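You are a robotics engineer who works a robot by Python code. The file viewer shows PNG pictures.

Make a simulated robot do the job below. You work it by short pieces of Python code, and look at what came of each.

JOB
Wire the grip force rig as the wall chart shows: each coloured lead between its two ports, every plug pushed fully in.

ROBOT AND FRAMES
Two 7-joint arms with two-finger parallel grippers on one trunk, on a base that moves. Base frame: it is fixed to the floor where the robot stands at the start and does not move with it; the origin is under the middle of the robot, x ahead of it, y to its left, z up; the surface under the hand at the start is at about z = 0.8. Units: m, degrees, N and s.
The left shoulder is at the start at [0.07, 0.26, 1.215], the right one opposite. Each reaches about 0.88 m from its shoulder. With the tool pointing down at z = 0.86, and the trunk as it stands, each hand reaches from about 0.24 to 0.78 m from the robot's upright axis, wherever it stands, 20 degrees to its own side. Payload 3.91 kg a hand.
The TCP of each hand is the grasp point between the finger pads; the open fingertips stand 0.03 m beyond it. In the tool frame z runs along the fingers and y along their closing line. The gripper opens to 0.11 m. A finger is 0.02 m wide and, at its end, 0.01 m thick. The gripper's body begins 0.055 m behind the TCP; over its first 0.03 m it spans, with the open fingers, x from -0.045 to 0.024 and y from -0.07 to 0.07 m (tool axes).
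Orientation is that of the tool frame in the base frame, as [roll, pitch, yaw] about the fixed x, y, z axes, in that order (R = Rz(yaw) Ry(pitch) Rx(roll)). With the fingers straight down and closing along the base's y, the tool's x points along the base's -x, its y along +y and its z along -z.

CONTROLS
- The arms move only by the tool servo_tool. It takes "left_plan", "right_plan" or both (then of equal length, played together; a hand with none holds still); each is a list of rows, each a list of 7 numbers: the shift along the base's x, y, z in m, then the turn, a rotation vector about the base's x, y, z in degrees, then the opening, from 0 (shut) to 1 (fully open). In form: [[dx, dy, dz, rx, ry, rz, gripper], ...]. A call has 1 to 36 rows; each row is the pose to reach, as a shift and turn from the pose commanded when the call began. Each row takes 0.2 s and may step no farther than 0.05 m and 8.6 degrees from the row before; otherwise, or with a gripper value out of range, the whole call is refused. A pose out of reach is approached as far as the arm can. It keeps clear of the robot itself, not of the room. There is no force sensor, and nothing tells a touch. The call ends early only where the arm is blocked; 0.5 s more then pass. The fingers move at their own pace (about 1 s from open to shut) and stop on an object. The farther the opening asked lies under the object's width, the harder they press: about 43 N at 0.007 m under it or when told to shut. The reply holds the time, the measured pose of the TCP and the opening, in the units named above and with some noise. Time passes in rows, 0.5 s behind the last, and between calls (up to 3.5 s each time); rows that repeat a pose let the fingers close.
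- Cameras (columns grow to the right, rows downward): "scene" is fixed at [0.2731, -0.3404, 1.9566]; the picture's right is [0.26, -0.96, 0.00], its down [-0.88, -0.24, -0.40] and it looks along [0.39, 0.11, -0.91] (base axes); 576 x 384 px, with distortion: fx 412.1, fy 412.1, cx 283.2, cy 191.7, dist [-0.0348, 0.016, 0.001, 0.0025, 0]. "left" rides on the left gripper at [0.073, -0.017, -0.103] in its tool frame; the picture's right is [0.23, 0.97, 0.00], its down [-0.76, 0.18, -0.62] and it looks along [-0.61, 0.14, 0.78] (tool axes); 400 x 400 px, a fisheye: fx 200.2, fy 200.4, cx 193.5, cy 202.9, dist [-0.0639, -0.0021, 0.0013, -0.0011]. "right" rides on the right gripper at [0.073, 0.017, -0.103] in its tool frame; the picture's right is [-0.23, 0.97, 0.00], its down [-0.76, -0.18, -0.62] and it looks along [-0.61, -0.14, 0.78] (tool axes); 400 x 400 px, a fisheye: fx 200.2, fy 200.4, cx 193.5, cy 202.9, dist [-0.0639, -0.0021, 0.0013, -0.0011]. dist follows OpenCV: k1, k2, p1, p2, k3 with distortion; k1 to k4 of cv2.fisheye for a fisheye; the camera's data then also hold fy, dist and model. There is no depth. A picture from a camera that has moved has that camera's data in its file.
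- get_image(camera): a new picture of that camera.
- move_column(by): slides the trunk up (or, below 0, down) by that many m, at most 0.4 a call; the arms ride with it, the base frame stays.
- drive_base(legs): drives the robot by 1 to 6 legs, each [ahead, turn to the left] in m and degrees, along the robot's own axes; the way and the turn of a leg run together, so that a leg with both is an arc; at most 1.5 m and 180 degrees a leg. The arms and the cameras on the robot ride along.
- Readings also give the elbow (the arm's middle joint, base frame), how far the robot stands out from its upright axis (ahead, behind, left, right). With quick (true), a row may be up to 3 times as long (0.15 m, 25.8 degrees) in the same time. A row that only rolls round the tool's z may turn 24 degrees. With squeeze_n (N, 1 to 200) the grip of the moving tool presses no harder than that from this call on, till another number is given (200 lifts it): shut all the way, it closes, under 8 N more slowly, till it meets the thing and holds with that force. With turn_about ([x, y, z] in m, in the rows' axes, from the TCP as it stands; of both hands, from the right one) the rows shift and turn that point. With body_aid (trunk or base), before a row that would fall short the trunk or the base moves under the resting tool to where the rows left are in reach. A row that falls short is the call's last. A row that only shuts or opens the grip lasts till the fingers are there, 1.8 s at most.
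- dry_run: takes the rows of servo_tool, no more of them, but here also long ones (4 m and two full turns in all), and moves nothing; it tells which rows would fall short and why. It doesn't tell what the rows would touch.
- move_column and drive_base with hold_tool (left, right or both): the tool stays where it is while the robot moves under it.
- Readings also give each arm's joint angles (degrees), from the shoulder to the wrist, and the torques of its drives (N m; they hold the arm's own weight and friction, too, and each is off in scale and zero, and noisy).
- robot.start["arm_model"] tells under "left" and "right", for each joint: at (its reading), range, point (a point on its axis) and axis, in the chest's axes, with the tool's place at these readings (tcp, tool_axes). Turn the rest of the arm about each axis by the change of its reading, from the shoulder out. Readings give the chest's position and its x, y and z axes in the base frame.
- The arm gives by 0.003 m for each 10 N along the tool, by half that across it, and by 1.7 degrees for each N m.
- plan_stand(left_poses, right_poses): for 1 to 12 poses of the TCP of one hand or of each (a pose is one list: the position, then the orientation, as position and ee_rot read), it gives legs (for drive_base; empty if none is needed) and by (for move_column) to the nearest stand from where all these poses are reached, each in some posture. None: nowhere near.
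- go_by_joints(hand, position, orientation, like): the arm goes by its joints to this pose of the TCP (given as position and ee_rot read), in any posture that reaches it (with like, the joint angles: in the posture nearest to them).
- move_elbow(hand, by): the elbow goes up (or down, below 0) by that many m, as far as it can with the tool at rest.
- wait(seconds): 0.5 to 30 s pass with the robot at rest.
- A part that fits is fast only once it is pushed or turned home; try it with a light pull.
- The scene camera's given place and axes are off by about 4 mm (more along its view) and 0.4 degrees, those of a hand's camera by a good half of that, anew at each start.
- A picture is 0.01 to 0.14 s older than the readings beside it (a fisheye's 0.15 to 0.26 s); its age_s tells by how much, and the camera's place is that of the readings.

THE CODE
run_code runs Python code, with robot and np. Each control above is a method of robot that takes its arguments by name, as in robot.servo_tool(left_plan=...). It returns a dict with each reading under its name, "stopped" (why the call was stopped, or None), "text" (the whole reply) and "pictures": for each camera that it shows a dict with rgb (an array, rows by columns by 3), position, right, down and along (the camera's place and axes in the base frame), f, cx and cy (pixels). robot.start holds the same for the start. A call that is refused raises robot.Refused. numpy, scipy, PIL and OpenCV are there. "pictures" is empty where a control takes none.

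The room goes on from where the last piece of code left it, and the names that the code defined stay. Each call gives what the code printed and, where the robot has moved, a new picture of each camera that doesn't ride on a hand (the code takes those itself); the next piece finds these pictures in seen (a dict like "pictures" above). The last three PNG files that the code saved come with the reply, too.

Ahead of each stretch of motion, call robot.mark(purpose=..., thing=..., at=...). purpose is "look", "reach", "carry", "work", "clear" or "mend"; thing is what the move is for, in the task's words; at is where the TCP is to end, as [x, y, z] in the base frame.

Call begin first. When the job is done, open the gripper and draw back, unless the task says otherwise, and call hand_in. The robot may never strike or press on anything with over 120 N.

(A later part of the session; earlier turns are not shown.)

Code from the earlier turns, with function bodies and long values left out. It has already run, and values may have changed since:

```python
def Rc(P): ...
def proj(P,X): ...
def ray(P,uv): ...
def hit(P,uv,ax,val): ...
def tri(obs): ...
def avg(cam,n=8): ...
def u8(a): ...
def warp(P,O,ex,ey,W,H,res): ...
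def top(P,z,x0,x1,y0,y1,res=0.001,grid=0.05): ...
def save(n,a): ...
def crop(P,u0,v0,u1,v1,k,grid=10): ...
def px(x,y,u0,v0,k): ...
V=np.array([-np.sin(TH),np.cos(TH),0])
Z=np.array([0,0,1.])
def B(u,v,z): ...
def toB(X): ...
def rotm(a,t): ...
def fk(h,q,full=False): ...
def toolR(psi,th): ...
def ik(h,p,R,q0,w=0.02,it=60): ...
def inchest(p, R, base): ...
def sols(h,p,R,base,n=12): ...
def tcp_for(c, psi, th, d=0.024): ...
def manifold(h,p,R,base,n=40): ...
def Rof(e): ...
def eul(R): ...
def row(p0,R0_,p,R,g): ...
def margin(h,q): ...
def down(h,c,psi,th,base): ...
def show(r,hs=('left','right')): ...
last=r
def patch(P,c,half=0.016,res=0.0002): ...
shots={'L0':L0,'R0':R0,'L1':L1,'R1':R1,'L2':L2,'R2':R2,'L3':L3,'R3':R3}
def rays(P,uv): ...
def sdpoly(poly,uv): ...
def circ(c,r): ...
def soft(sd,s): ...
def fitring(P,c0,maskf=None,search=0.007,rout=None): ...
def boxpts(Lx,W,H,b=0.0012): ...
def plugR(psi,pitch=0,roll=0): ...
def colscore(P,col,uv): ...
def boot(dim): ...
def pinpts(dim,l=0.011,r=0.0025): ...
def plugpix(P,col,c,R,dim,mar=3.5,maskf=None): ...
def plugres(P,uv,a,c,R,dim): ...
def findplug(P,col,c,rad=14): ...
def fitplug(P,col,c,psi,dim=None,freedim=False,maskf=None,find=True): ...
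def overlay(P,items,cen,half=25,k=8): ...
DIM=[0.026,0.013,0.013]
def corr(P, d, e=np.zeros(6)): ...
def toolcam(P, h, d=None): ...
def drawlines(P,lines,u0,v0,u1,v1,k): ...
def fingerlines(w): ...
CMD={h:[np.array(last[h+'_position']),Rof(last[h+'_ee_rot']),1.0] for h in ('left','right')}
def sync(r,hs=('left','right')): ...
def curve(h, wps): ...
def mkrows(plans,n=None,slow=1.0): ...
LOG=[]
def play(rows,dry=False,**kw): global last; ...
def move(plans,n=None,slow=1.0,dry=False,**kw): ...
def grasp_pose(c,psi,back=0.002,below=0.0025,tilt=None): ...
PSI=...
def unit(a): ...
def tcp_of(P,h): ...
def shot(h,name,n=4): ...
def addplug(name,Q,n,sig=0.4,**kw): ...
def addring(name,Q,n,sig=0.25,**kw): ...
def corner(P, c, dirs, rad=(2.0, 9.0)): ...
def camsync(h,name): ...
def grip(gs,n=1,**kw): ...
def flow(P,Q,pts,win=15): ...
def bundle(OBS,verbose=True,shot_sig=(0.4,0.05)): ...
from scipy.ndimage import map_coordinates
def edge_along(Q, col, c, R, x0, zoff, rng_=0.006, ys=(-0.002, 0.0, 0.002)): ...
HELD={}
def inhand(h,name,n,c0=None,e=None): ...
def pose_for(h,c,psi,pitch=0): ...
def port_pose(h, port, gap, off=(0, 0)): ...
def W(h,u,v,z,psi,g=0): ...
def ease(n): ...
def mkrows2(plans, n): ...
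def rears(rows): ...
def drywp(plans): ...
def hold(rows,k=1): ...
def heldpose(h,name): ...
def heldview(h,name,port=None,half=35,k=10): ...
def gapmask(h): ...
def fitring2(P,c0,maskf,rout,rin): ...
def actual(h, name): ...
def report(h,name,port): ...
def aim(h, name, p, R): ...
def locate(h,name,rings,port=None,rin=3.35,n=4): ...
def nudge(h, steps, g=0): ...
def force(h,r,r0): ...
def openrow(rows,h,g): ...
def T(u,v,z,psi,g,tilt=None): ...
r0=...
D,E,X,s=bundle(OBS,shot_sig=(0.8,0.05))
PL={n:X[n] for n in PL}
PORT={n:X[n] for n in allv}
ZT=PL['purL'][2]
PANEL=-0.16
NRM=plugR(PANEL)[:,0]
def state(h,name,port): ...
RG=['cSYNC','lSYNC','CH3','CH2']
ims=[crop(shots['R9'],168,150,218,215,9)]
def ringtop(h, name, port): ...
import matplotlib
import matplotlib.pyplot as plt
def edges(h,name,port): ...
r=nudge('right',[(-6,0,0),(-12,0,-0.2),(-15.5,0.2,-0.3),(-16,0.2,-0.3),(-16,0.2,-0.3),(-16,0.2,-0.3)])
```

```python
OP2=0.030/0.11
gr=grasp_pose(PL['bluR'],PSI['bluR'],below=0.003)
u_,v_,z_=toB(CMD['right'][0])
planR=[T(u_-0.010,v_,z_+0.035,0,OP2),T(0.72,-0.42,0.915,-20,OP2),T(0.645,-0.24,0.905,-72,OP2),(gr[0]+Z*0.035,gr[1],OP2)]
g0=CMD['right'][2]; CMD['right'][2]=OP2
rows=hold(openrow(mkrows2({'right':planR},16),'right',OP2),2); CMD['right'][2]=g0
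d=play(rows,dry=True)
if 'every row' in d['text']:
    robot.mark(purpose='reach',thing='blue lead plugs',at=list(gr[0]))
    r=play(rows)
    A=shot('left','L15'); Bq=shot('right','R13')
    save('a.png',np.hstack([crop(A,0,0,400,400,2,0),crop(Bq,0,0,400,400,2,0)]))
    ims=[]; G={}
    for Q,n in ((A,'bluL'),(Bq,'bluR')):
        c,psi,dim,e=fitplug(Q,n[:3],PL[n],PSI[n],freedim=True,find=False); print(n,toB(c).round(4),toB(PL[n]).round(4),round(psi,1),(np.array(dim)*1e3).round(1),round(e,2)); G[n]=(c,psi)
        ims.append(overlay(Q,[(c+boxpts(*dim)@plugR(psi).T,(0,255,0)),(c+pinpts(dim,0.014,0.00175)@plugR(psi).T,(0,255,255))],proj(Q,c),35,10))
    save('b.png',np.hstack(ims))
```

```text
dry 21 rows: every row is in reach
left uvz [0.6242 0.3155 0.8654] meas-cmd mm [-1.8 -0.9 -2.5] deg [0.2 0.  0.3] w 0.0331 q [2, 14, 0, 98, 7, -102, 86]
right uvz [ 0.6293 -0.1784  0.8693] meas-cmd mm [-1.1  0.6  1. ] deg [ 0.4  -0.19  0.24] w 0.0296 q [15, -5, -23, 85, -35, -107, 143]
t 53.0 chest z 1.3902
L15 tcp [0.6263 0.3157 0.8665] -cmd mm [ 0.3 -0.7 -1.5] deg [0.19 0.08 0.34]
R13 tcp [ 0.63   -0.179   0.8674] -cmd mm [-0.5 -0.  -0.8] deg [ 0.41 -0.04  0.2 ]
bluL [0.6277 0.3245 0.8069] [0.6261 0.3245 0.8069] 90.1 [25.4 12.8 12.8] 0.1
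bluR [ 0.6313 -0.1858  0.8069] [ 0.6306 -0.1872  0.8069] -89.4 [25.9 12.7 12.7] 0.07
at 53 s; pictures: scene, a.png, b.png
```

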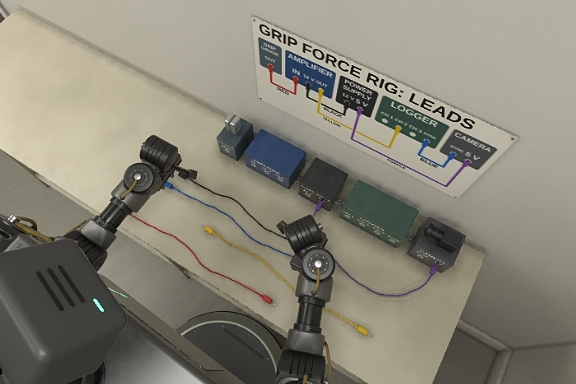

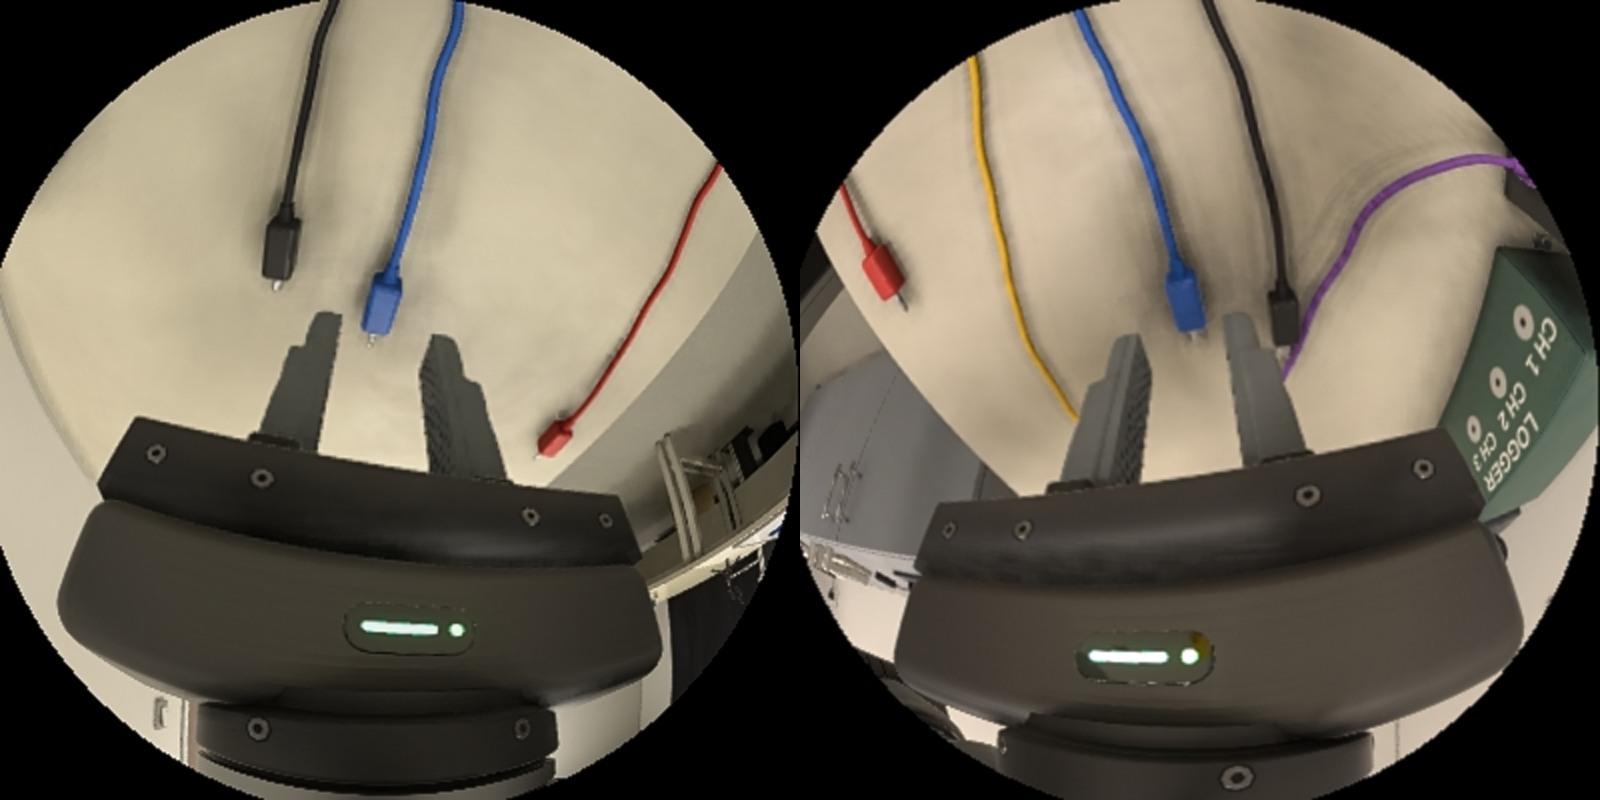

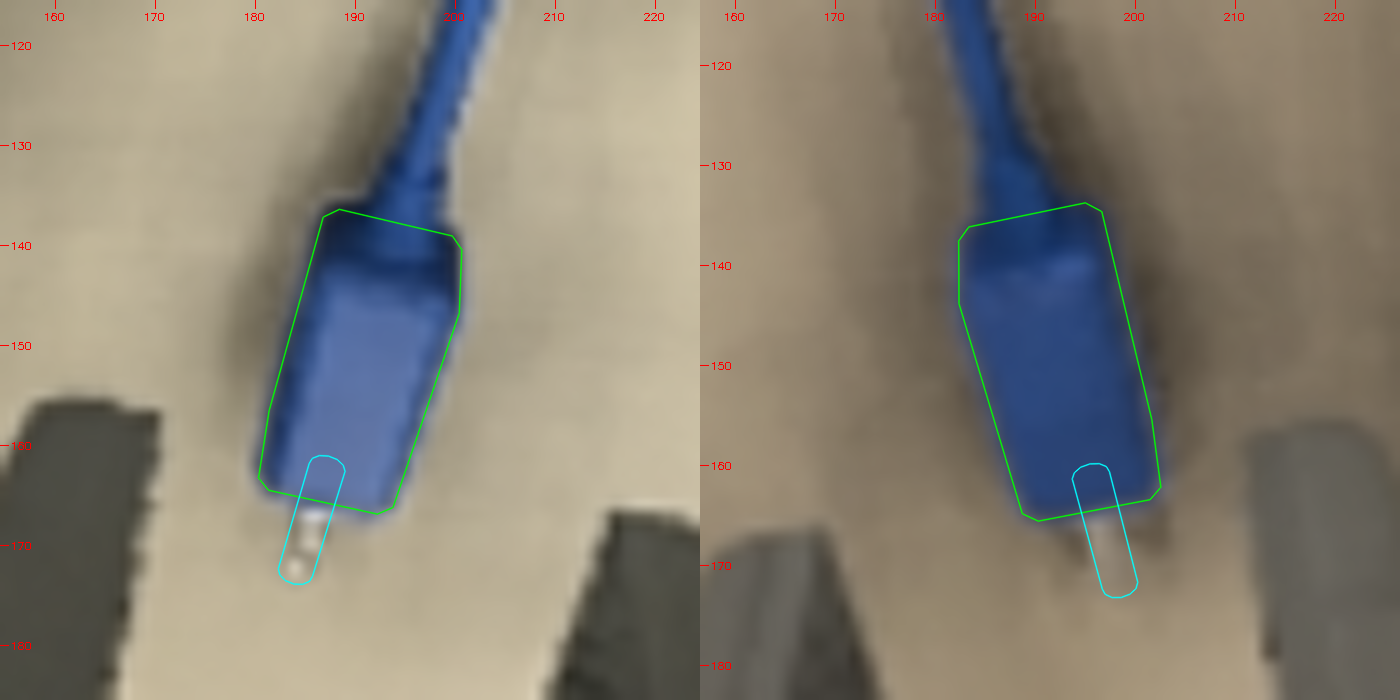

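```python
def descend(G,names,ns,below=0.003,back=0.002):
    plans={}
    for h,nm,n in zip(('left','right'),names,ns):
        if n is None: continue
        c,psi=G[n]; p,R=grasp_pose(c,psi,back=back,below=below); pa,Ra=tcp_of(shots[nm],h)
        za=(pa[2]+last[h+'_position'][2])/2; d=p-pa; d[2]=p[2]-za
        plans[h]=[(CMD[h][0]+d,(R@Ra.T)@CMD[h][1],CMD[h][2])]
    return hold(mkrows2(plans,4),2)
robot.mark(purpose='reach',thing='blue lead plugs',at=list(grasp_pose(*G['bluL'])[0]))
G['bluL']=(G['bluL'][0],90.5); G['bluR']=(G['bluR'][0],-89.2)
r=play(descend(G,('L15','R13'),('bluL','bluR')))
A=shot('left','L16'); Bq=shot('right','R14')
if not r['stopped']: r=grip({'left':0,'right':0})
A2=shot('left','L17'); B2=shot('right','R15')
save('a.png',np.vstack([np.hstack([crop(shots[k],160,140,230,210,9) for k in ks]) for ks in (('L16','R14'),('L17','R15'))]))
d1=np.clip(128+2*(A2['rgb']-A['rgb']),0,255); d2=np.clip(128+2*(B2['rgb']-Bq['rgb']),0,255)
save('b.png',np.hstack([crop({'rgb':d1},80,0,400,230,2,20),crop({'rgb':d2},20,0,400,230,2,20)]))
for Q,n in ((A,'bluL'),(Bq,'bluR')):
    c,psi,dim,e=fitplug(Q,n[:3],PL[n],PSI[n],freedim=True,find=False); print(n,toB(c).round(4),toB(PL[n]).round(4),round(psi,1),(np.array(dim)*1e3).round(1),round(e,2))
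```

```text
left uvz [0.626  0.3168 0.834 ] meas-cmd mm [-1.4 -0.1 -1.3] deg [-0.   -0.02  0.12] w 0.0331 q [2, 12, 0, 93, 7, -95, 85]
right uvz [ 0.6311 -0.177   0.8343] meas-cmd mm [-0.6  0.5  1.2] deg [ 0.32 -0.43  0.29] w 0.0296 q [16, -2, -28, 78, -33, -100, 146]
t 54.3 chest z 1.3902
L16 tcp [0.6263 0.3174 0.8348] -cmd mm [-1.2  0.5 -0.5] deg [ 0.01 -0.04  0.14]
R14 tcp [ 0.6303 -0.1772  0.8331] -cmd mm [-1.3  0.3 -0.1] deg [ 0.34 -0.28  0.39]
left uvz [0.626  0.3166 0.8353] meas-cmd mm [-1.5 -0.3  0. ] deg [-0.   -0.02  0.12] w 0.0129 q [2, 12, 0, 93, 7, -96, 85]
right uvz [ 0.6297 -0.1756  0.8339] meas-cmd mm [-1.9  2.   0.8] deg [ 0.32 -0.43  0.29] w 0.0131 q [16, -2, -28, 78, -33, -100, 146]
t 55.1 chest z 1.3902
L17 tcp [0.6259 0.3155 0.8352] -cmd mm [-1.6 -1.4 -0.1] deg [-0.07  0.03  0.19]
R15 tcp [ 0.6297 -0.1763  0.8333] -cmd mm [-1.9  1.3  0.1] deg [ 0.33 -0.27  0.46]
bluL [0.6267 0.3252 0.8069] [0.6261 0.3245 0.8069] 90.3 [26.1 12.6 12.6] 0.12
bluR [ 0.6303 -0.1855  0.8069] [ 0.6306 -0.1872  0.8069] -89.5 [26.4 12.7 12.7] 0.09
at 55 s; pictures: scene, a.png, b.png
```

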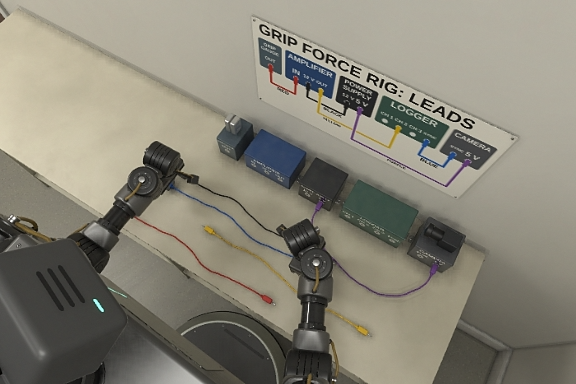

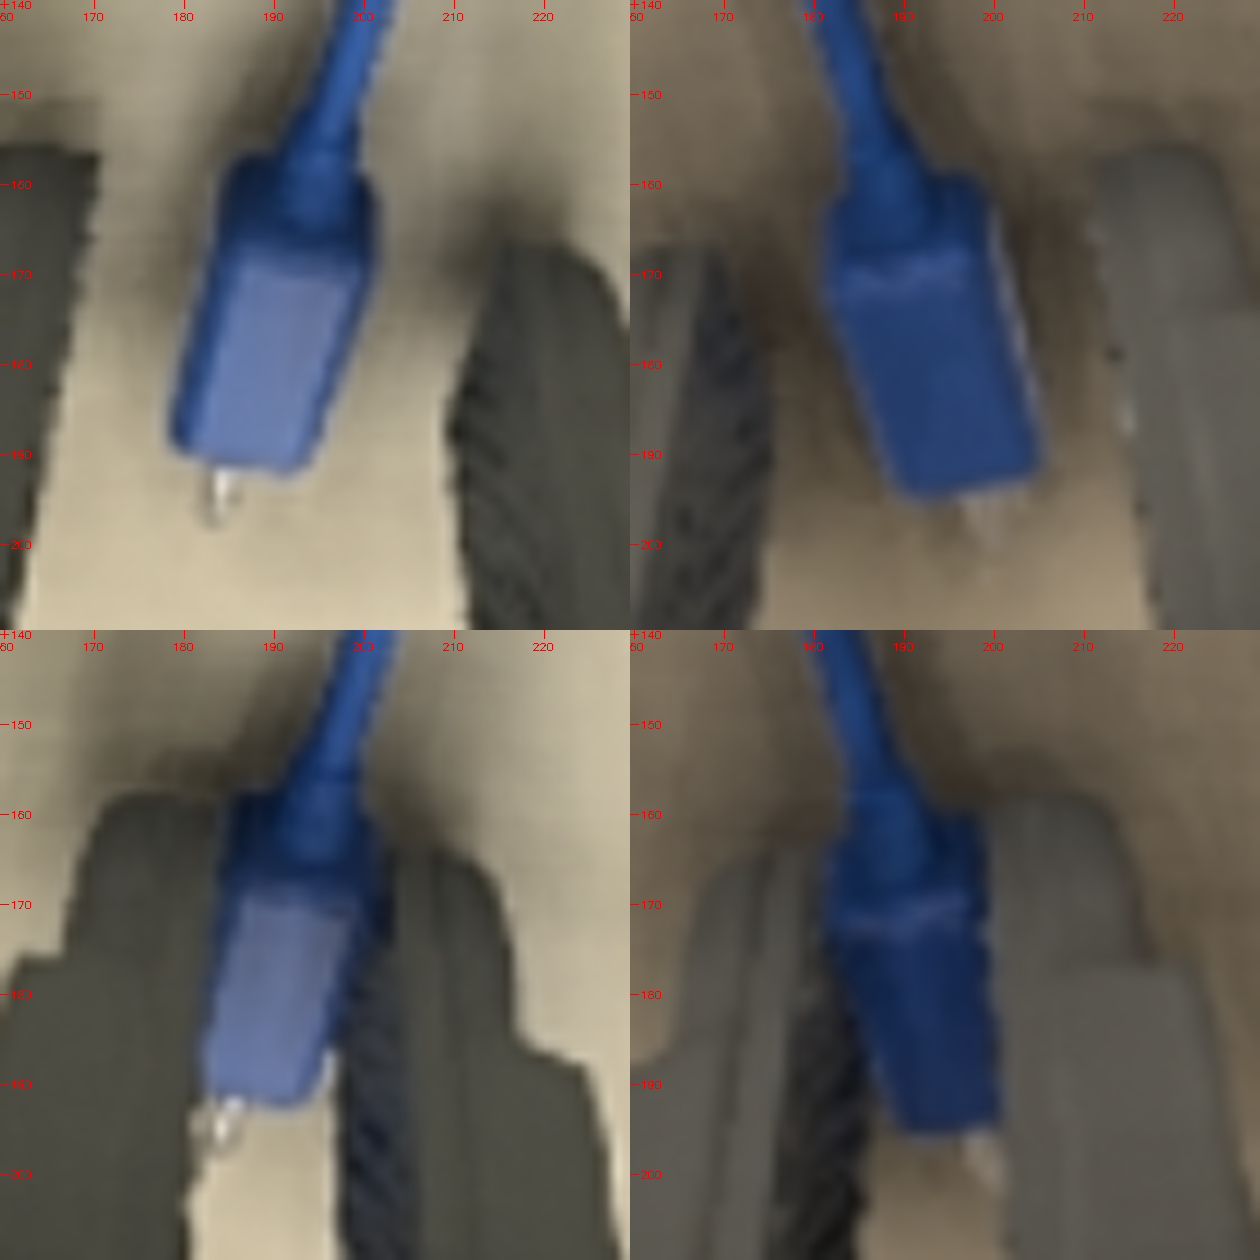

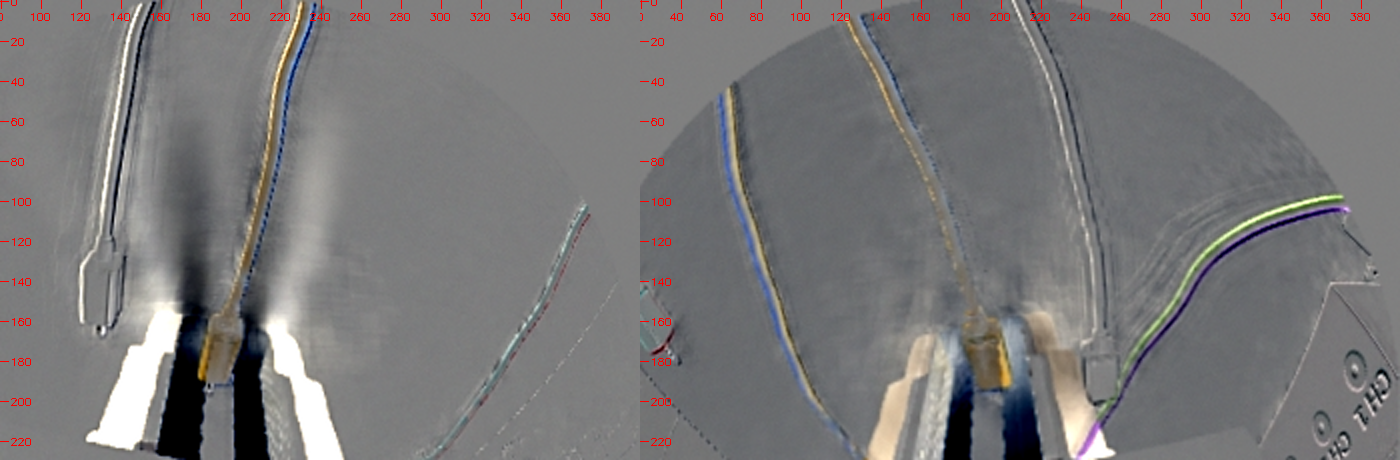

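```python
def inhand2(h,name,n,poses,cmap=None,sigmap=0.5):
    # poses: several noisy readings of the same TCP; cmap: plug centre before closing
    p0,Rt=tcp_of(shots[name],h); p=np.mean(poses,0); e=np.r_[p-p0,0,0,0]
    Q=corr(shots[name],D[name[0]],e)
    f=-Rt[:,0].copy(); f[2]=0; f=unit(f); Rp=np.array([f,np.cross(Z,f),Z]).T
    c=(PL[n] if cmap is None else cmap).copy(); c[2]=ZT; c=c-Rt[:,1]*((c-p)@Rt[:,1])
    x=edge_along(Q,n[:3],c,Rp,0.0125,0.0060,ys=(0.0025,) if h=='left' else (-0.0025,))-0.0127
    k=(c+f*0.0127-Q['position'])@f/(Q['position'][2]-c[2]-0.006)   # forward per down along the ray
    sf2=0.45**2+sigmap**2; sz2=0.5**2
    df=x*sf2/(sf2+k*k*sz2); dz=(x-df)/k
    c=c+f*df+Z*dz
    HELD[h]=dict(n=n,c=Rt.T@(c-p),R=Rt.T@Rp); E[name]=e
    print(h,n,'in tool mm',(HELD[h]['c']*1e3).round(1),'edge shift',round(x*1e3,1),'-> f,z',round(df*1e3,1),round(dz*1e3,1),'tcp',toB(p).round(4))
    CMDOFF[h]=p-CMD[h][0]
    return overlay(Q,[(c+boxpts(*DIM)@Rp.T,(0,255,0)),(c+pinpts(DIM,0.014,0.00175)@Rp.T,(0,255,255))],proj(Q,c),35,10)
CMDOFF={}
def poses(h,nms): return [tcp_of(shots[k],h)[0] for k in nms]+[np.array(LOG[-1][h+'_position']),np.array(LOG[-2][h+'_position'])]
save('a.png',np.hstack([inhand2('left','L17','bluL',poses('left',('L16','L17'))),inhand2('right','R15','bluR',poses('right',('R14','R15')))]))
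def rebase(h,name):
    p,R=actual(h,name); CMD[h][0]=p; CMD[h][1]=R
rebase('left','L17'); rebase('right','R15')
ZOFF=-0.00065
pr=port_pose('right','cSYNC',0.0175,off=(0,ZOFF+0.0003))
carry={'left':[W('left',0.626,0.318,0.845,90),W('left',0.628,0.24,0.875,85),W('left',0.63,0.08,0.875,60),W('left',0.63,0.0,0.87,40),W('left',0.63,-0.02,0.868,33)],
       'right':[W('right',0.631,-0.187,0.845,-89),W('right',0.645,-0.255,0.875,-80),W('right',0.70,-0.385,0.868,-35),W('right',0.748,-0.421,0.847,-5),pr+(0,)]}
rows=hold(mkrows2(carry,20),2); print(rears(rows))
d=play(rows,dry=True)
_=drywp({'left':carry['left']+[carry['left'][-1]],'right':carry['right']+[port_pose('right','cSYNC',-0.012)+(0,)]})
```

```text
left bluL in tool mm [-2.8 -0.  28.7] edge shift 1.0 -> f,z 0.6 0.4 tcp [0.626  0.3166 0.8348]
right bluR in tool mm [-4.4 -0.  28.5] edge shift -0.7 -> f,z -0.4 -0.3 tcp [ 0.6302 -0.1765  0.8336]
[0.465 0.459 0.453 0.451 0.448 0.446 0.444 0.443 0.442 0.441 0.439 0.436
 0.433 0.43  0.427 0.424 0.42  0.417 0.416 0.416 0.416 0.416]
dry 22 rows: every row is in reach
dry 6 rows: every row is in reach
at 55 s; pictures: scene, a.png
```

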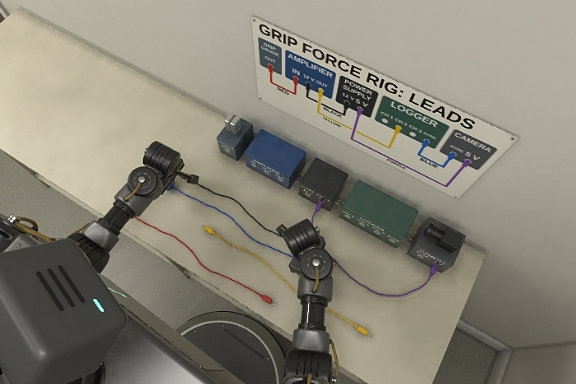

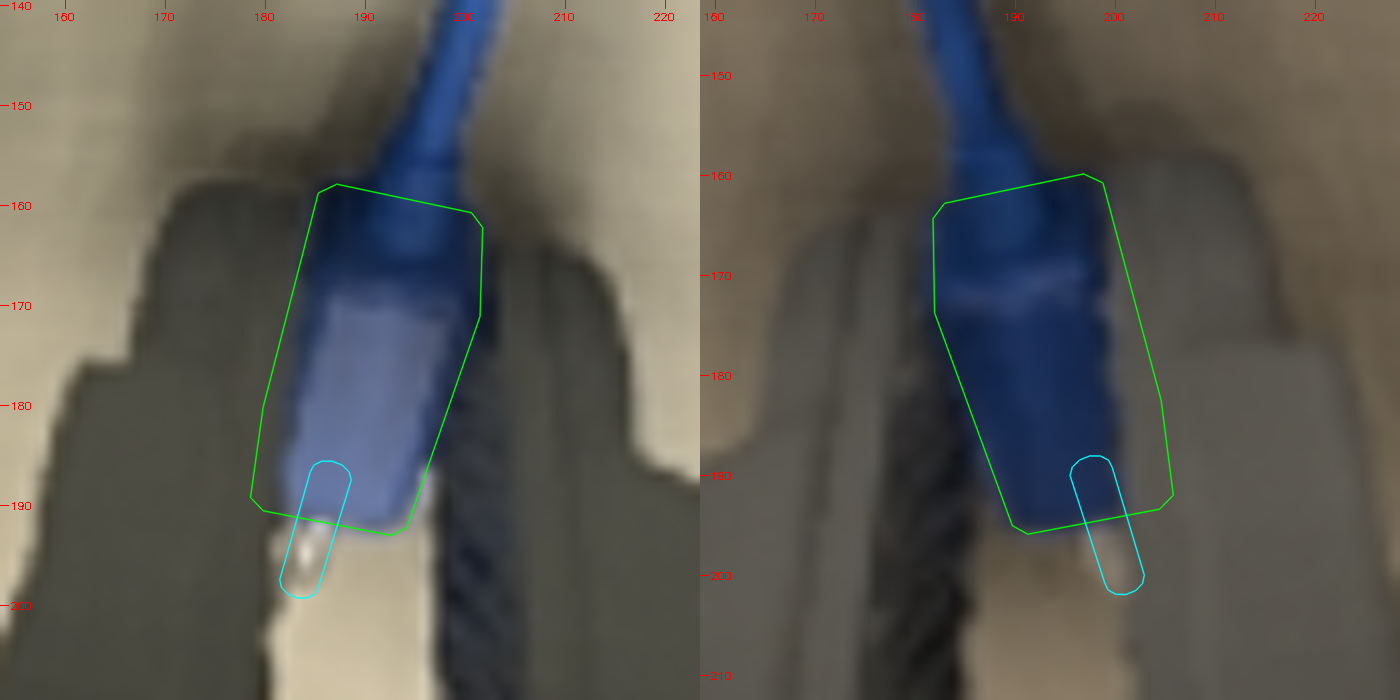

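```python
robot.mark(purpose='carry',thing='blue lead to camera SYNC',at=list(pr[0]))
r=play(rows); r0=r
RG=['lSYNC','CH3','CH2','CH1']
locate('right','R16',RG,port='cSYNC',rin=2.4); report('right','R16','cSYNC')
def heldview(h,name,port=None,half=30,k=14,gain=1.5):
    Q=corr(shots[name],D[name[0]],E.get(name,np.zeros(6))); Q['rgb']=Q['rgb']*gain
    p,Rt=actual(h,name); c,Rp=p+Rt@HELD[h]['c'],Rt@HELD[h]['R']; pw=HELD[h]['n'][:3] in('pur','blk')
    it=[(c+boxpts(*DIM)@Rp.T,(0,255,0)),(c+pinpts(DIM,*((0.010,0.00275) if pw else (0.014,0.00175)))@Rp.T,(0,255,255))]
    if port: it+=[(circ(PORT[port],0.009),(255,0,0)),(circ(PORT[port],0.0033 if pw else 0.0024),(255,0,0))]
    return overlay(Q,it,proj(Q,c+Rp[:,0]*0.014),half,k)
save('b.png',heldview('right','R16','cSYNC'))
A=shot('left','L18')
save('a.png',np.hstack([crop(A,0,0,400,400,2,0),crop(shots['R16'],0,0,400,400,2,0)]))
```

```text
left uvz [ 0.6225 -0.0234  0.8952] meas-cmd mm [-0.3  1.2 -0.3] deg [ 0.12 -0.11 -0.09] w 0.0129 q [14, 0, -40, 96, -11, -103, 85]
right uvz [ 0.7628 -0.4229  0.867 ] meas-cmd mm [-0.1  0.8  0.4] deg [-0.23  0.09 -0.59] w 0.0126 q [30, 16, -2, 61, -59, -70, 52]
t 59.6 chest z 1.3904
R16 tcp [ 0.7618 -0.4234  0.8658] -cmd mm [-1.1  0.3 -0.8] deg [-0.22 -0.02 -0.59]
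partial ring d mm [ 0.    0.2  -1.71] [9.12 2.42] 154 4.0
shot err [ 1.17 -0.29  0.5 ] [-0.03 -0.02 -0.  ] res px [-0.    0.11  0.08 -0.01 -0.02 -0.05 -0.13 -0.03  0.    0.07]
R16 cSYNC gap mm 17.4 tip off v,z mm [-0.51 -0.59] yaw,pitch [-0.75  0.04]
L18 tcp [ 0.6227 -0.0244  0.8953] -cmd mm [-0.1  0.3 -0.2] deg [ 0.1  -0.16 -0.12]
at 60 s; pictures: scene, b.png, a.png
```

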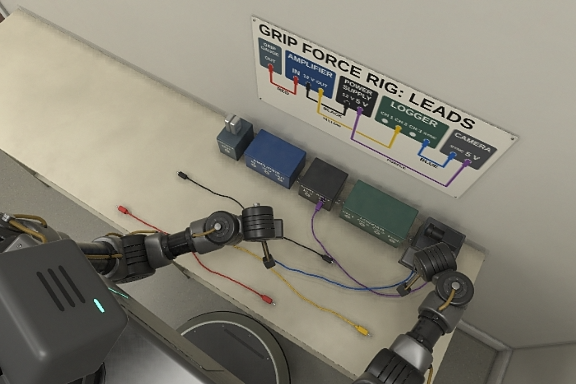

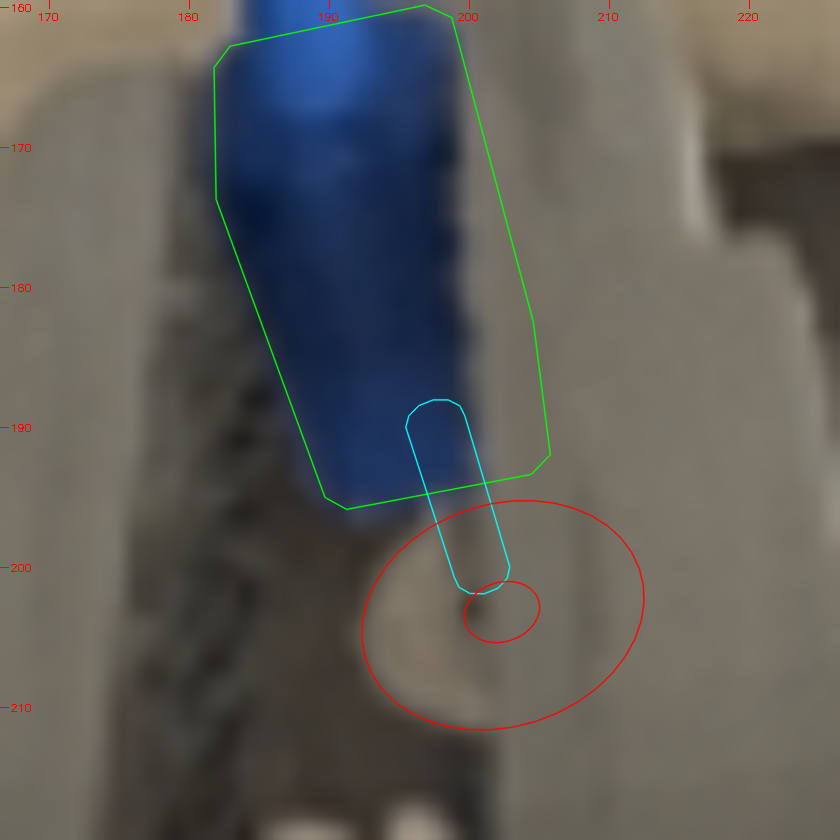

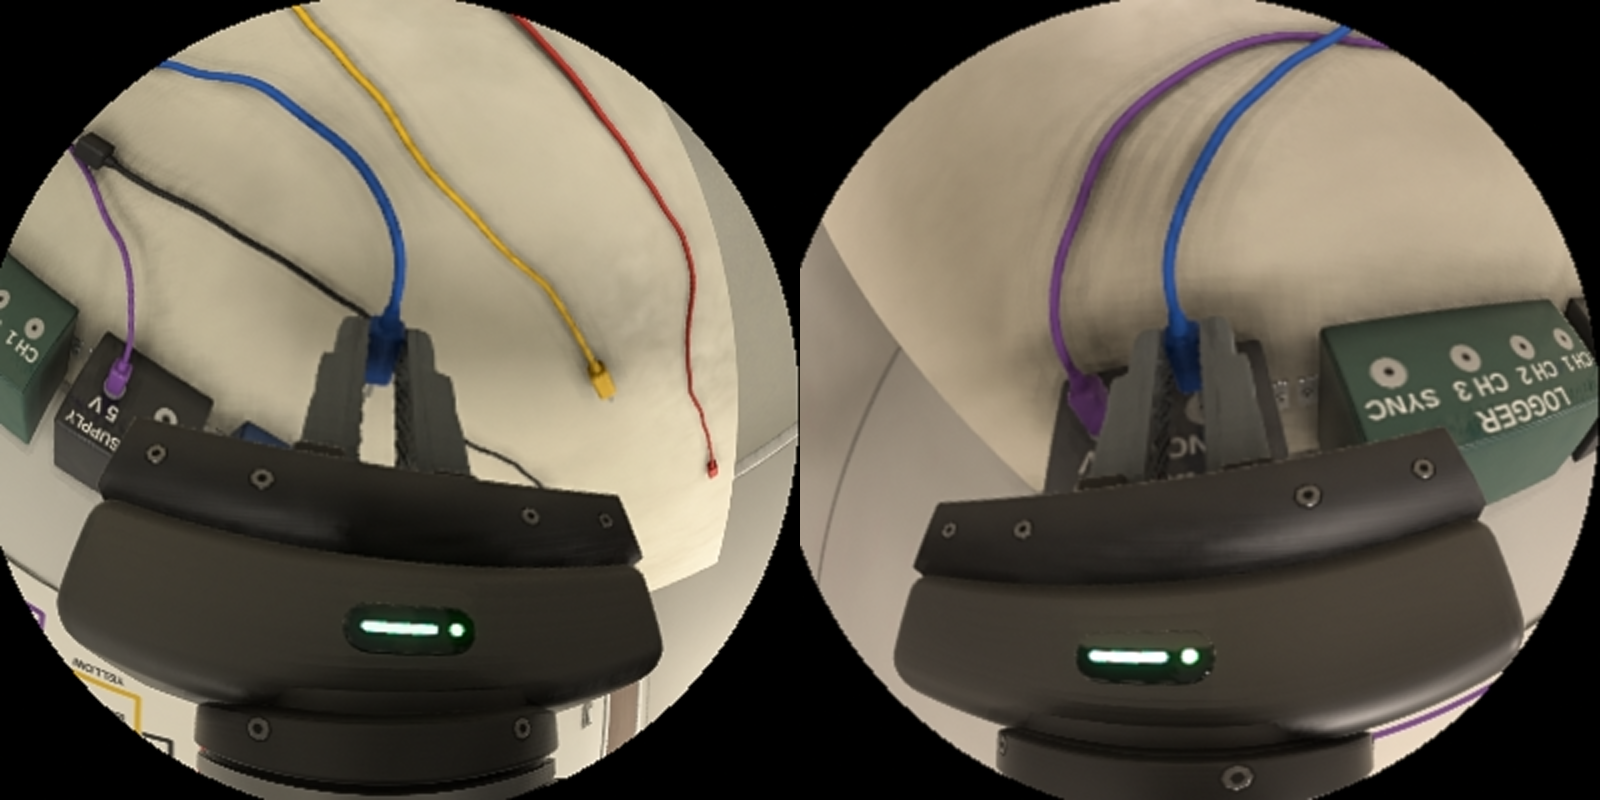

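```python
BIAS={'left':(0.0001,-0.0008),'right':(0.0004,-0.0006)}
def pinlen(h): return 0.010 if HELD[h]['n'][:3] in('pur','blk') else 0.014
def enter(h,name,port,gap_to,zup=0.0003):
    g0=state(h,name,port)[0]*1e-3; rows=[]
    for k,s_ in enumerate((0.12,0.38,0.68,0.92,1,1)):
        p,R=aim(h,name,*port_pose(h,port,g0+(gap_to-g0)*s_,off=(BIAS[h][0],BIAS[h][1]+zup)))
        rows.append(row(CMD[h][0],CMD[h][1],p,R,0))
    return play({h:np.array(rows)})
def press(h,dist):
    n=int(np.ceil(dist/3.6)); return nudge(h,[(dist*min(1,(k+1)/(n+0.25)),0,0) for k in range(n)]+[(dist,0,0)]*2)
def look(h,name,port,RG):
    locate(h,name,RG); report(h,name,port); print('force',force(h,last,r0))
    return crop(shots[name],*((168,150,218,215) if h=='right' else (165,150,215,215)),9)
robot.mark(purpose='work',thing='blue plug into camera SYNC',at=list(port_pose('right','cSYNC',0)[0]))
r=enter('right','R16','cSYNC',0.008)
ims=[look('right','R17','cSYNC',RG)]
if state('right','R17','cSYNC')[0]<11.5 and force('right',r,r0)[0]<8:
    r=press('right',19); ims.append(look('right','R18','cSYNC',RG)); edges('right','R18','cSYNC')
save('b.png',np.hstack(ims)*1.8)
```

```text
left uvz [ 0.622  -0.0234  0.8955] meas-cmd mm [-0.8  1.3 -0. ] deg [ 0.04 -0.17 -0.11] w 0.0129 q [14, 0, -40, 96, -11, -103, 85]
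right uvz [ 0.7698 -0.4239  0.8671] meas-cmd mm [-2.5 -0.6  0.2] deg [-0.19 -0.05 -0.32] w 0.0126 q [32, 16, -3, 58, -57, -69, 50]
t 61.0 chest z 1.3904
R17 tcp [ 0.7708 -0.424   0.8661] -cmd mm [-1.6 -0.6 -0.8] deg [-0.18 -0.08 -0.24]
shot err [-0.54  0.6   0.01] [0.   0.01 0.01] res px [-0.04 -0.02  0.11  0.    0.04  0.02 -0.07 -0.03]
R17 cSYNC gap mm 10.1 tip off v,z mm [ 0.65 -0.77] yaw,pitch [0.21 0.04]
force [ 5.  -0.  -3.3]
left uvz [ 0.6198 -0.024   0.8972] meas-cmd mm [-3.   0.7  1.7] deg [ 0.01 -0.3  -0.03] w 0.0129 q [14, 0, -40, 96, -11, -103, 85]
right uvz [ 0.7806 -0.4248  0.8677] meas-cmd mm [-10.8  -1.5   0.8] deg [-0.19  0.85 -0.12] w 0.0126 q [35, 16, -6, 53, -54, -68, 47]
t 62.8 chest z 1.3902
R18 tcp [ 0.78   -0.4246  0.867 ] -cmd mm [-11.4  -1.2   0.1] deg [-0.36  0.82 -0.18]
shot err [0.16 0.8  0.02] [-0. -0.  0.] res px [ 0.05  0.02  0.08  0.   -0.02 -0.01 -0.12 -0.01]
R18 cSYNC gap mm 0.7 tip off v,z mm [ 0.13 -0.49] yaw,pitch [ 0.25 -0.86]
force [23.9 -0.7 -2.5]
R18 plug edge 5.2 ring edge 9.3 mm [21. 22. 22. 23. 23. 23. 23. 27. 31. 31. 27. 22. 13. 11. 12. 14. 23. 28.]
at 63 s; pictures: scene, b.png
```

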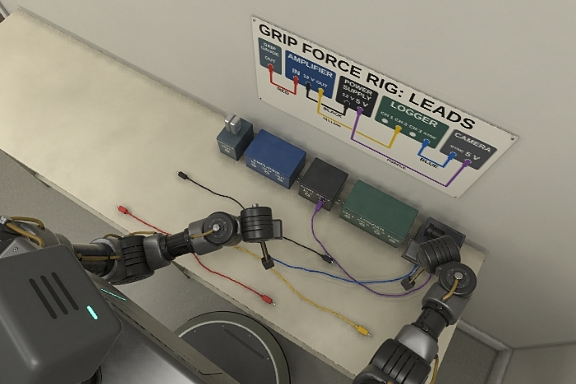

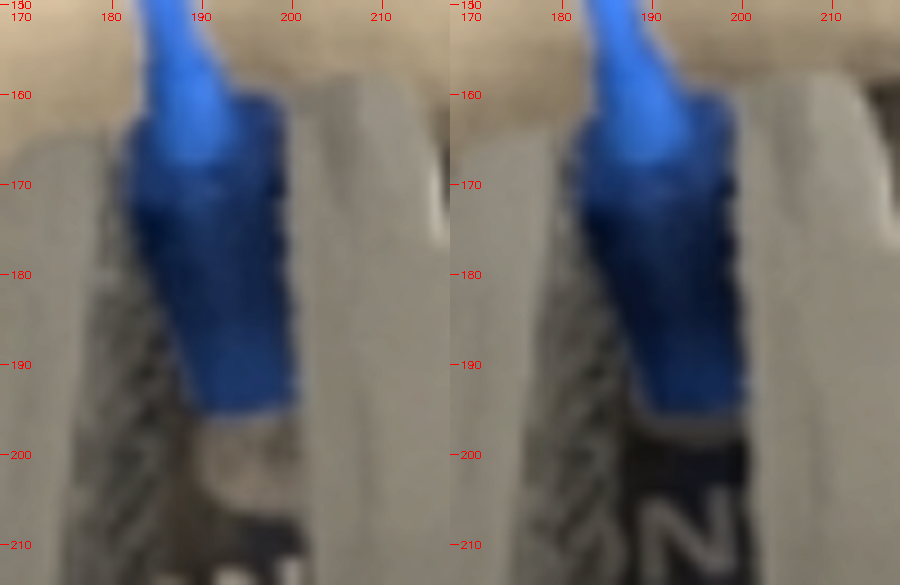

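```python
def pull(h,name,extra=1.3):
    p,R=actual(h,name); d=(CMD[h][0]-p)@NRM*1e3+extra
    return nudge(h,[(-0.4*d,0,0),(-0.8*d,0,0),(-d,0,0),(-d,0,0),(-d,0,0)])
robot.mark(purpose='work',thing='light pull on the blue plug',at=list(port_pose('right','cSYNC',0)[0]))
r=pull('right','R18'); im=look('right','R19','cSYNC',RG); edges('right','R19','cSYNC')
save('b.png',np.hstack([ims[-1],im])*1.8)
# plan the turn
bs=toB(np.array(r['chest position'])); print(bs,r['robot x, y, heading'])
for hd in (-33,-36,-39,-42):
    for zz in (1.39,1.36): print(hd,zz,down('left',B(0.80,-0.338,0.84),0,12,(0.183,-0.058,hd,zz)))
```

```text
left uvz [ 0.6228 -0.024   0.8967] meas-cmd mm [0.  0.7 1.2] deg [ 0.04 -0.17 -0.01] w 0.0129 q [14, 0, -40, 96, -11, -103, 85]
right uvz [ 0.78   -0.4252  0.8667] meas-cmd mm [ 1.1 -1.9 -0.2] deg [-0.19 -0.15 -0.42] w 0.0126 q [33, 16, -5, 56, -55, -68, 49]
t 64.1 chest z 1.3897
R19 tcp [ 0.7796 -0.4237  0.8665] -cmd mm [ 0.7 -0.3 -0.4] deg [-0.25 -0.19 -0.21]
shot err [ 0.59  0.14 -0.2 ] [ 0.01 -0.   -0.03] res px [ 0.   -0.09  0.08 -0.   -0.04  0.03 -0.13  0.12]
R19 cSYNC gap mm 0.2 tip off v,z mm [ 0.36 -0.5 ] yaw,pitch [0.19 0.16]
force [ 0.   1.5 -1.5]
R19 plug edge 5.1 ring edge 9.3 mm [20. 21. 22. 23. 23. 23. 23. 26. 29. 30. 29. 24. 14. 13. 12. 13. 17. 22.]
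[ 0.18358387 -0.05777771  1.3897    ] [0.1584, -0.1061, -18.6]
-33 1.39 (np.float64(7.8757947482512645), 4, array([ 48.9913349 ,  -8.96536873, -28.20507964,  25.7515895 ,
       -13.1261334 , -66.67866008,  71.63798181]))
-33 1.36 (np.float64(14.533990448082509), 4, array([ 45.18303521,  -7.76571265, -25.16258979,  39.0679809 ,
       -10.34290604, -76.58068718,  67.23898874]))
-36 1.39 (np.float64(14.046291544847076), 4, array([ 42.69220156,  -6.02424751, -23.3222576 ,  38.09258309,
        -4.34065791, -73.39230199,  62.19040857]))
-36 1.36 (np.float64(17.501278024157106), 4, array([ 43.14921566,  -3.26806385, -23.85723141,  45.00255605,
       -20.32967596, -79.0419963 ,  76.93197533]))
-39 1.39 (np.float64(17.763948949280618), 4, array([ 38.5321885 ,  -4.39427414, -19.75296296,  45.5278979 ,
         5.60054222, -76.88518311,  52.21919154]))
-39 1.36 (np.float64(20.82569961040026), 4, array([ 39.63590687,  -0.56805921, -20.45528102,  51.65139922,
       -19.33989694, -82.37986564,  75.43458304]))
-42 1.39 (np.float64(20.339358804380122), 4, array([ 37.19878543,   1.82857395, -19.78945908,  50.67871761,
       -16.18330407, -78.87452217,  73.7977526 ]))
-42 1.36 (np.float64(23.591853173408268), 4, array([ 36.55009602,   1.88594284, -17.07371358,  57.18370635,
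       -19.48406936, -84.9863634 ,  75.0166847 ]))
at 64 s; pictures: scene, b.png
```

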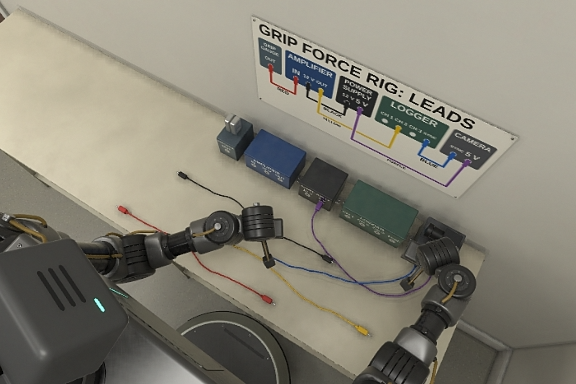

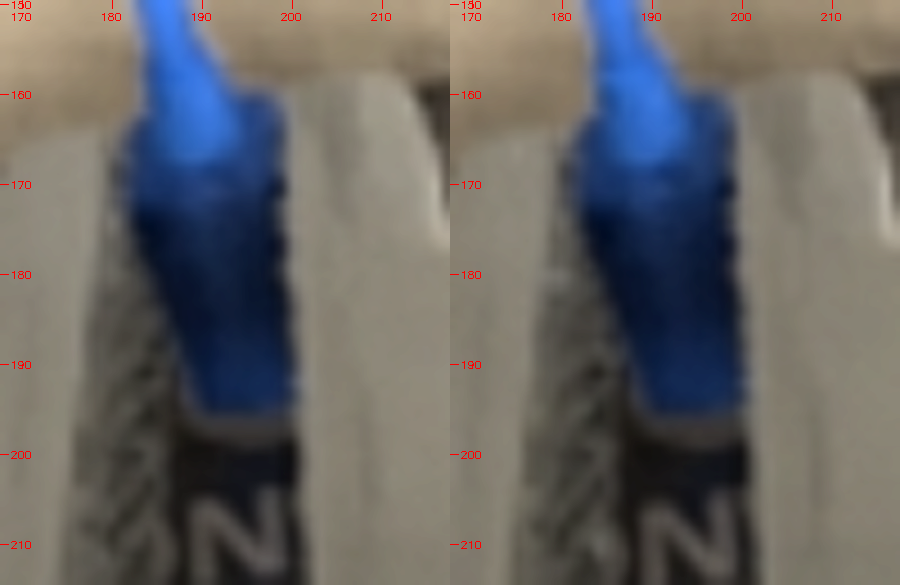

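```python
r=nudge('right',[(-1.6,0,0),(-1.6,0,0),(-1.6,0,0)]); im2=look('right','R20','cSYNC',RG); edges('right','R20','cSYNC')
save('b.png',np.hstack([im,im2])*1.8)
```

```text
left uvz [ 0.6232 -0.0241  0.8963] meas-cmd mm [0.4 0.6 0.8] deg [ 0.12 -0.11 -0.09] w 0.0129 q [14, 0, -40, 96, -11, -103, 85]
right uvz [ 0.7799 -0.4252  0.8666] meas-cmd mm [ 2.6 -1.9 -0.3] deg [-0.09 -0.55 -0.4 ] w 0.0126 q [33, 17, -4, 57, -55, -68, 49]
t 64.8 chest z 1.3909
R20 tcp [ 0.7785 -0.4232  0.8665] -cmd mm [ 1.2  0.2 -0.4] deg [-0.08 -0.46 -0.32]
shot err [ 1.08 -0.44 -0.33] [-0.03 -0.01 -0.02] res px [ 0.01  0.03  0.07  0.04 -0.05 -0.01 -0.16 -0.03]
R20 cSYNC gap mm 0.6 tip off v,z mm [ 0.26 -0.43] yaw,pitch [0.1  0.43]
force [-2.7  0.2 -1.1]
R20 plug edge 4.7 ring edge 8.9 mm [23. 23. 24. 25. 25. 24. 24. 28. 30. 30. 30. 21. 13. 12. 12. 14. 19. 26.]
at 65 s; pictures: scene, b.png
```

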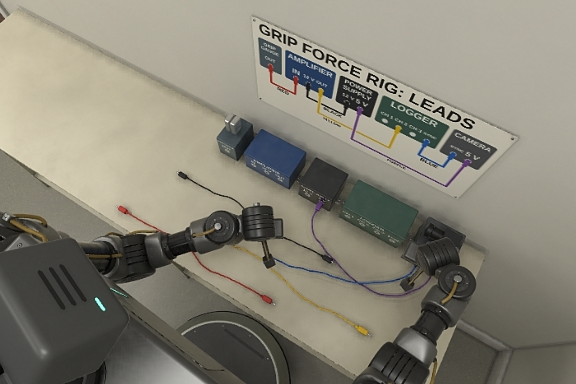

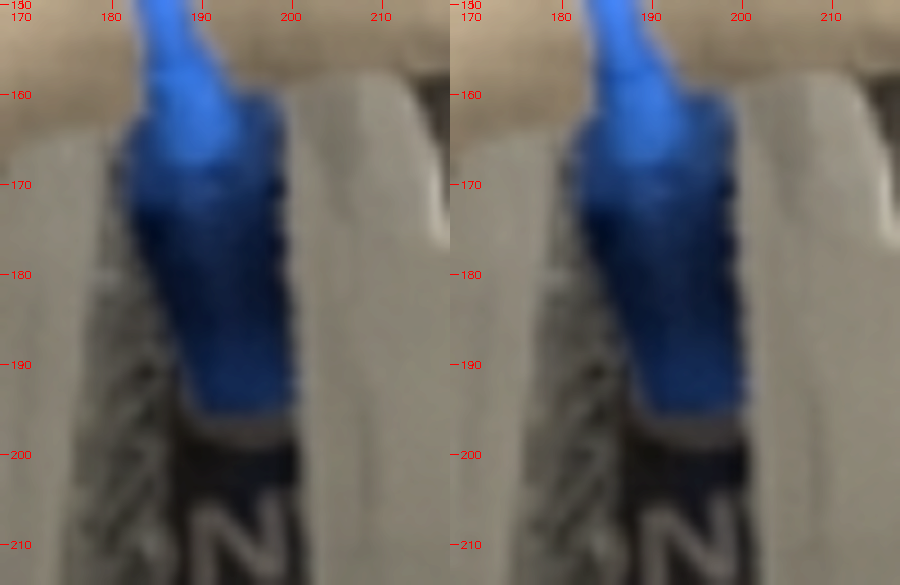

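```python
for hd in (-3,-12,-22,-32,-40):
    print(hd,[ (round(b[0]),b[1],None if b[2] is None else b[2].round(0).tolist()) for b in [down('left',B(0.675,-0.085,0.858),30,12,(0.183,-0.058,hd,1.39))]])
u_,v_,z_=toB(CMD['right'][0]); OP3=0.028/0.11
planR=[T(u_-0.010,v_,z_+0.035,0,OP3),T(0.73,-0.41,0.912,-15,OP3),T(0.66,-0.375,0.905,-55,OP3)]
planL=[W('left',0.631,-0.021,0.868,33),W('left',0.648,-0.045,0.865,32),W('left',0.675,-0.085,0.858,30)]
g0=CMD['right'][2]; CMD['right'][2]=OP3
rows=openrow(mkrows2({'left':planL,'right':planR},10),'right',OP3); CMD['right'][2]=g0
d=play(rows,dry=True)
```

```text
-3 [(16, 2, [23.0, -7.0, -48.0, 77.0, 12.0, -95.0, 69.0])]
-12 [(16, 6, [18.0, -1.0, -35.0, 86.0, -13.0, -99.0, 89.0])]
-22 [(13, 6, [12.0, 5.0, -29.0, 96.0, -8.0, -102.0, 87.0])]
-32 [(12, 6, [4.0, 10.0, -20.0, 104.0, -5.0, -103.0, 86.0])]
-40 [(11, 6, [-3.0, 11.0, -11.0, 110.0, -5.0, -104.0, 86.0])]
dry 13 rows: every row is in reach
at 65 s; pictures: scene
```

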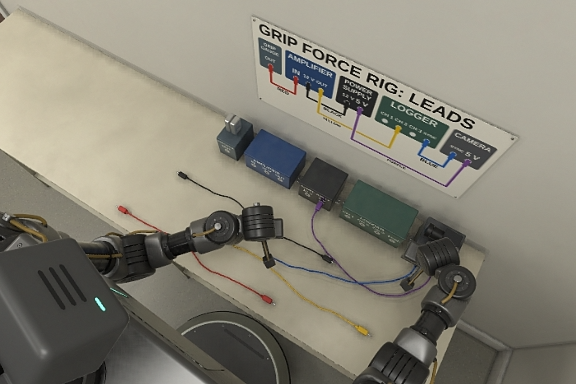

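```python
robot.mark(purpose='clear',thing='blue plug in camera SYNC',at=list(planR[-1][0]))
r=play(rows)
if not r['stopped']:
    robot.mark(purpose='carry',thing='blue lead to logger SYNC',at=list(port_pose('left','lSYNC',0.0175)[0]))
    r=robot.drive_base(legs=[[0.0,-37.0]],hold_tool='left'); show(r); last=r; LOG.append(r)
    A=shot('left','L19'); Bq=shot('right','R21')
    save('a.png',np.hstack([crop(A,0,0,400,400,2,0),crop(Bq,0,0,400,400,2,0)]))
```

```text
left uvz [ 0.6667 -0.0892  0.8853] meas-cmd mm [-0.8  0.1 -0.2] deg [0.02 0.05 0.11] w 0.0129 q [23, -7, -43, 78, -10, -96, 86]
right uvz [ 0.6596 -0.3755  0.905 ] meas-cmd mm [-0.4 -0.5  0. ] deg [-0.19  0.1  -0.64] w 0.0278 q [14, -1, 12, 95, -53, -105, 91]
t 68.4 chest z 1.3895
left uvz [ 0.6664 -0.09    0.8843] rot [-179.7, 12.1, -165.6] w 0.0129 q [-2.7, 12.8, -13.5, 111.3, -0.7, -104.1, 85.1]
right uvz [ 0.3742 -0.5982  0.9048] rot [-179.8, 12.0, 72.0] w 0.0278 q [13.5, -0.8, 12.1, 95.2, -51.4, -104.6, 90.2]
t 74.4 base [0.1602, -0.1016, -55.7] chest [0.1613, -0.104, 1.3891]
L19 tcp [ 0.6678 -0.0899  0.8845] -cmd mm [ 0.3 -0.7 -1. ] deg [ 0.01 -0.4  -0.03]
R21 tcp [ 0.3742 -0.5999  0.9038] -cmd mm [-285.8 -224.9   -1.2] deg [  0.04   0.16 -37.36]
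at 74 s; pictures: scene, a.png
```

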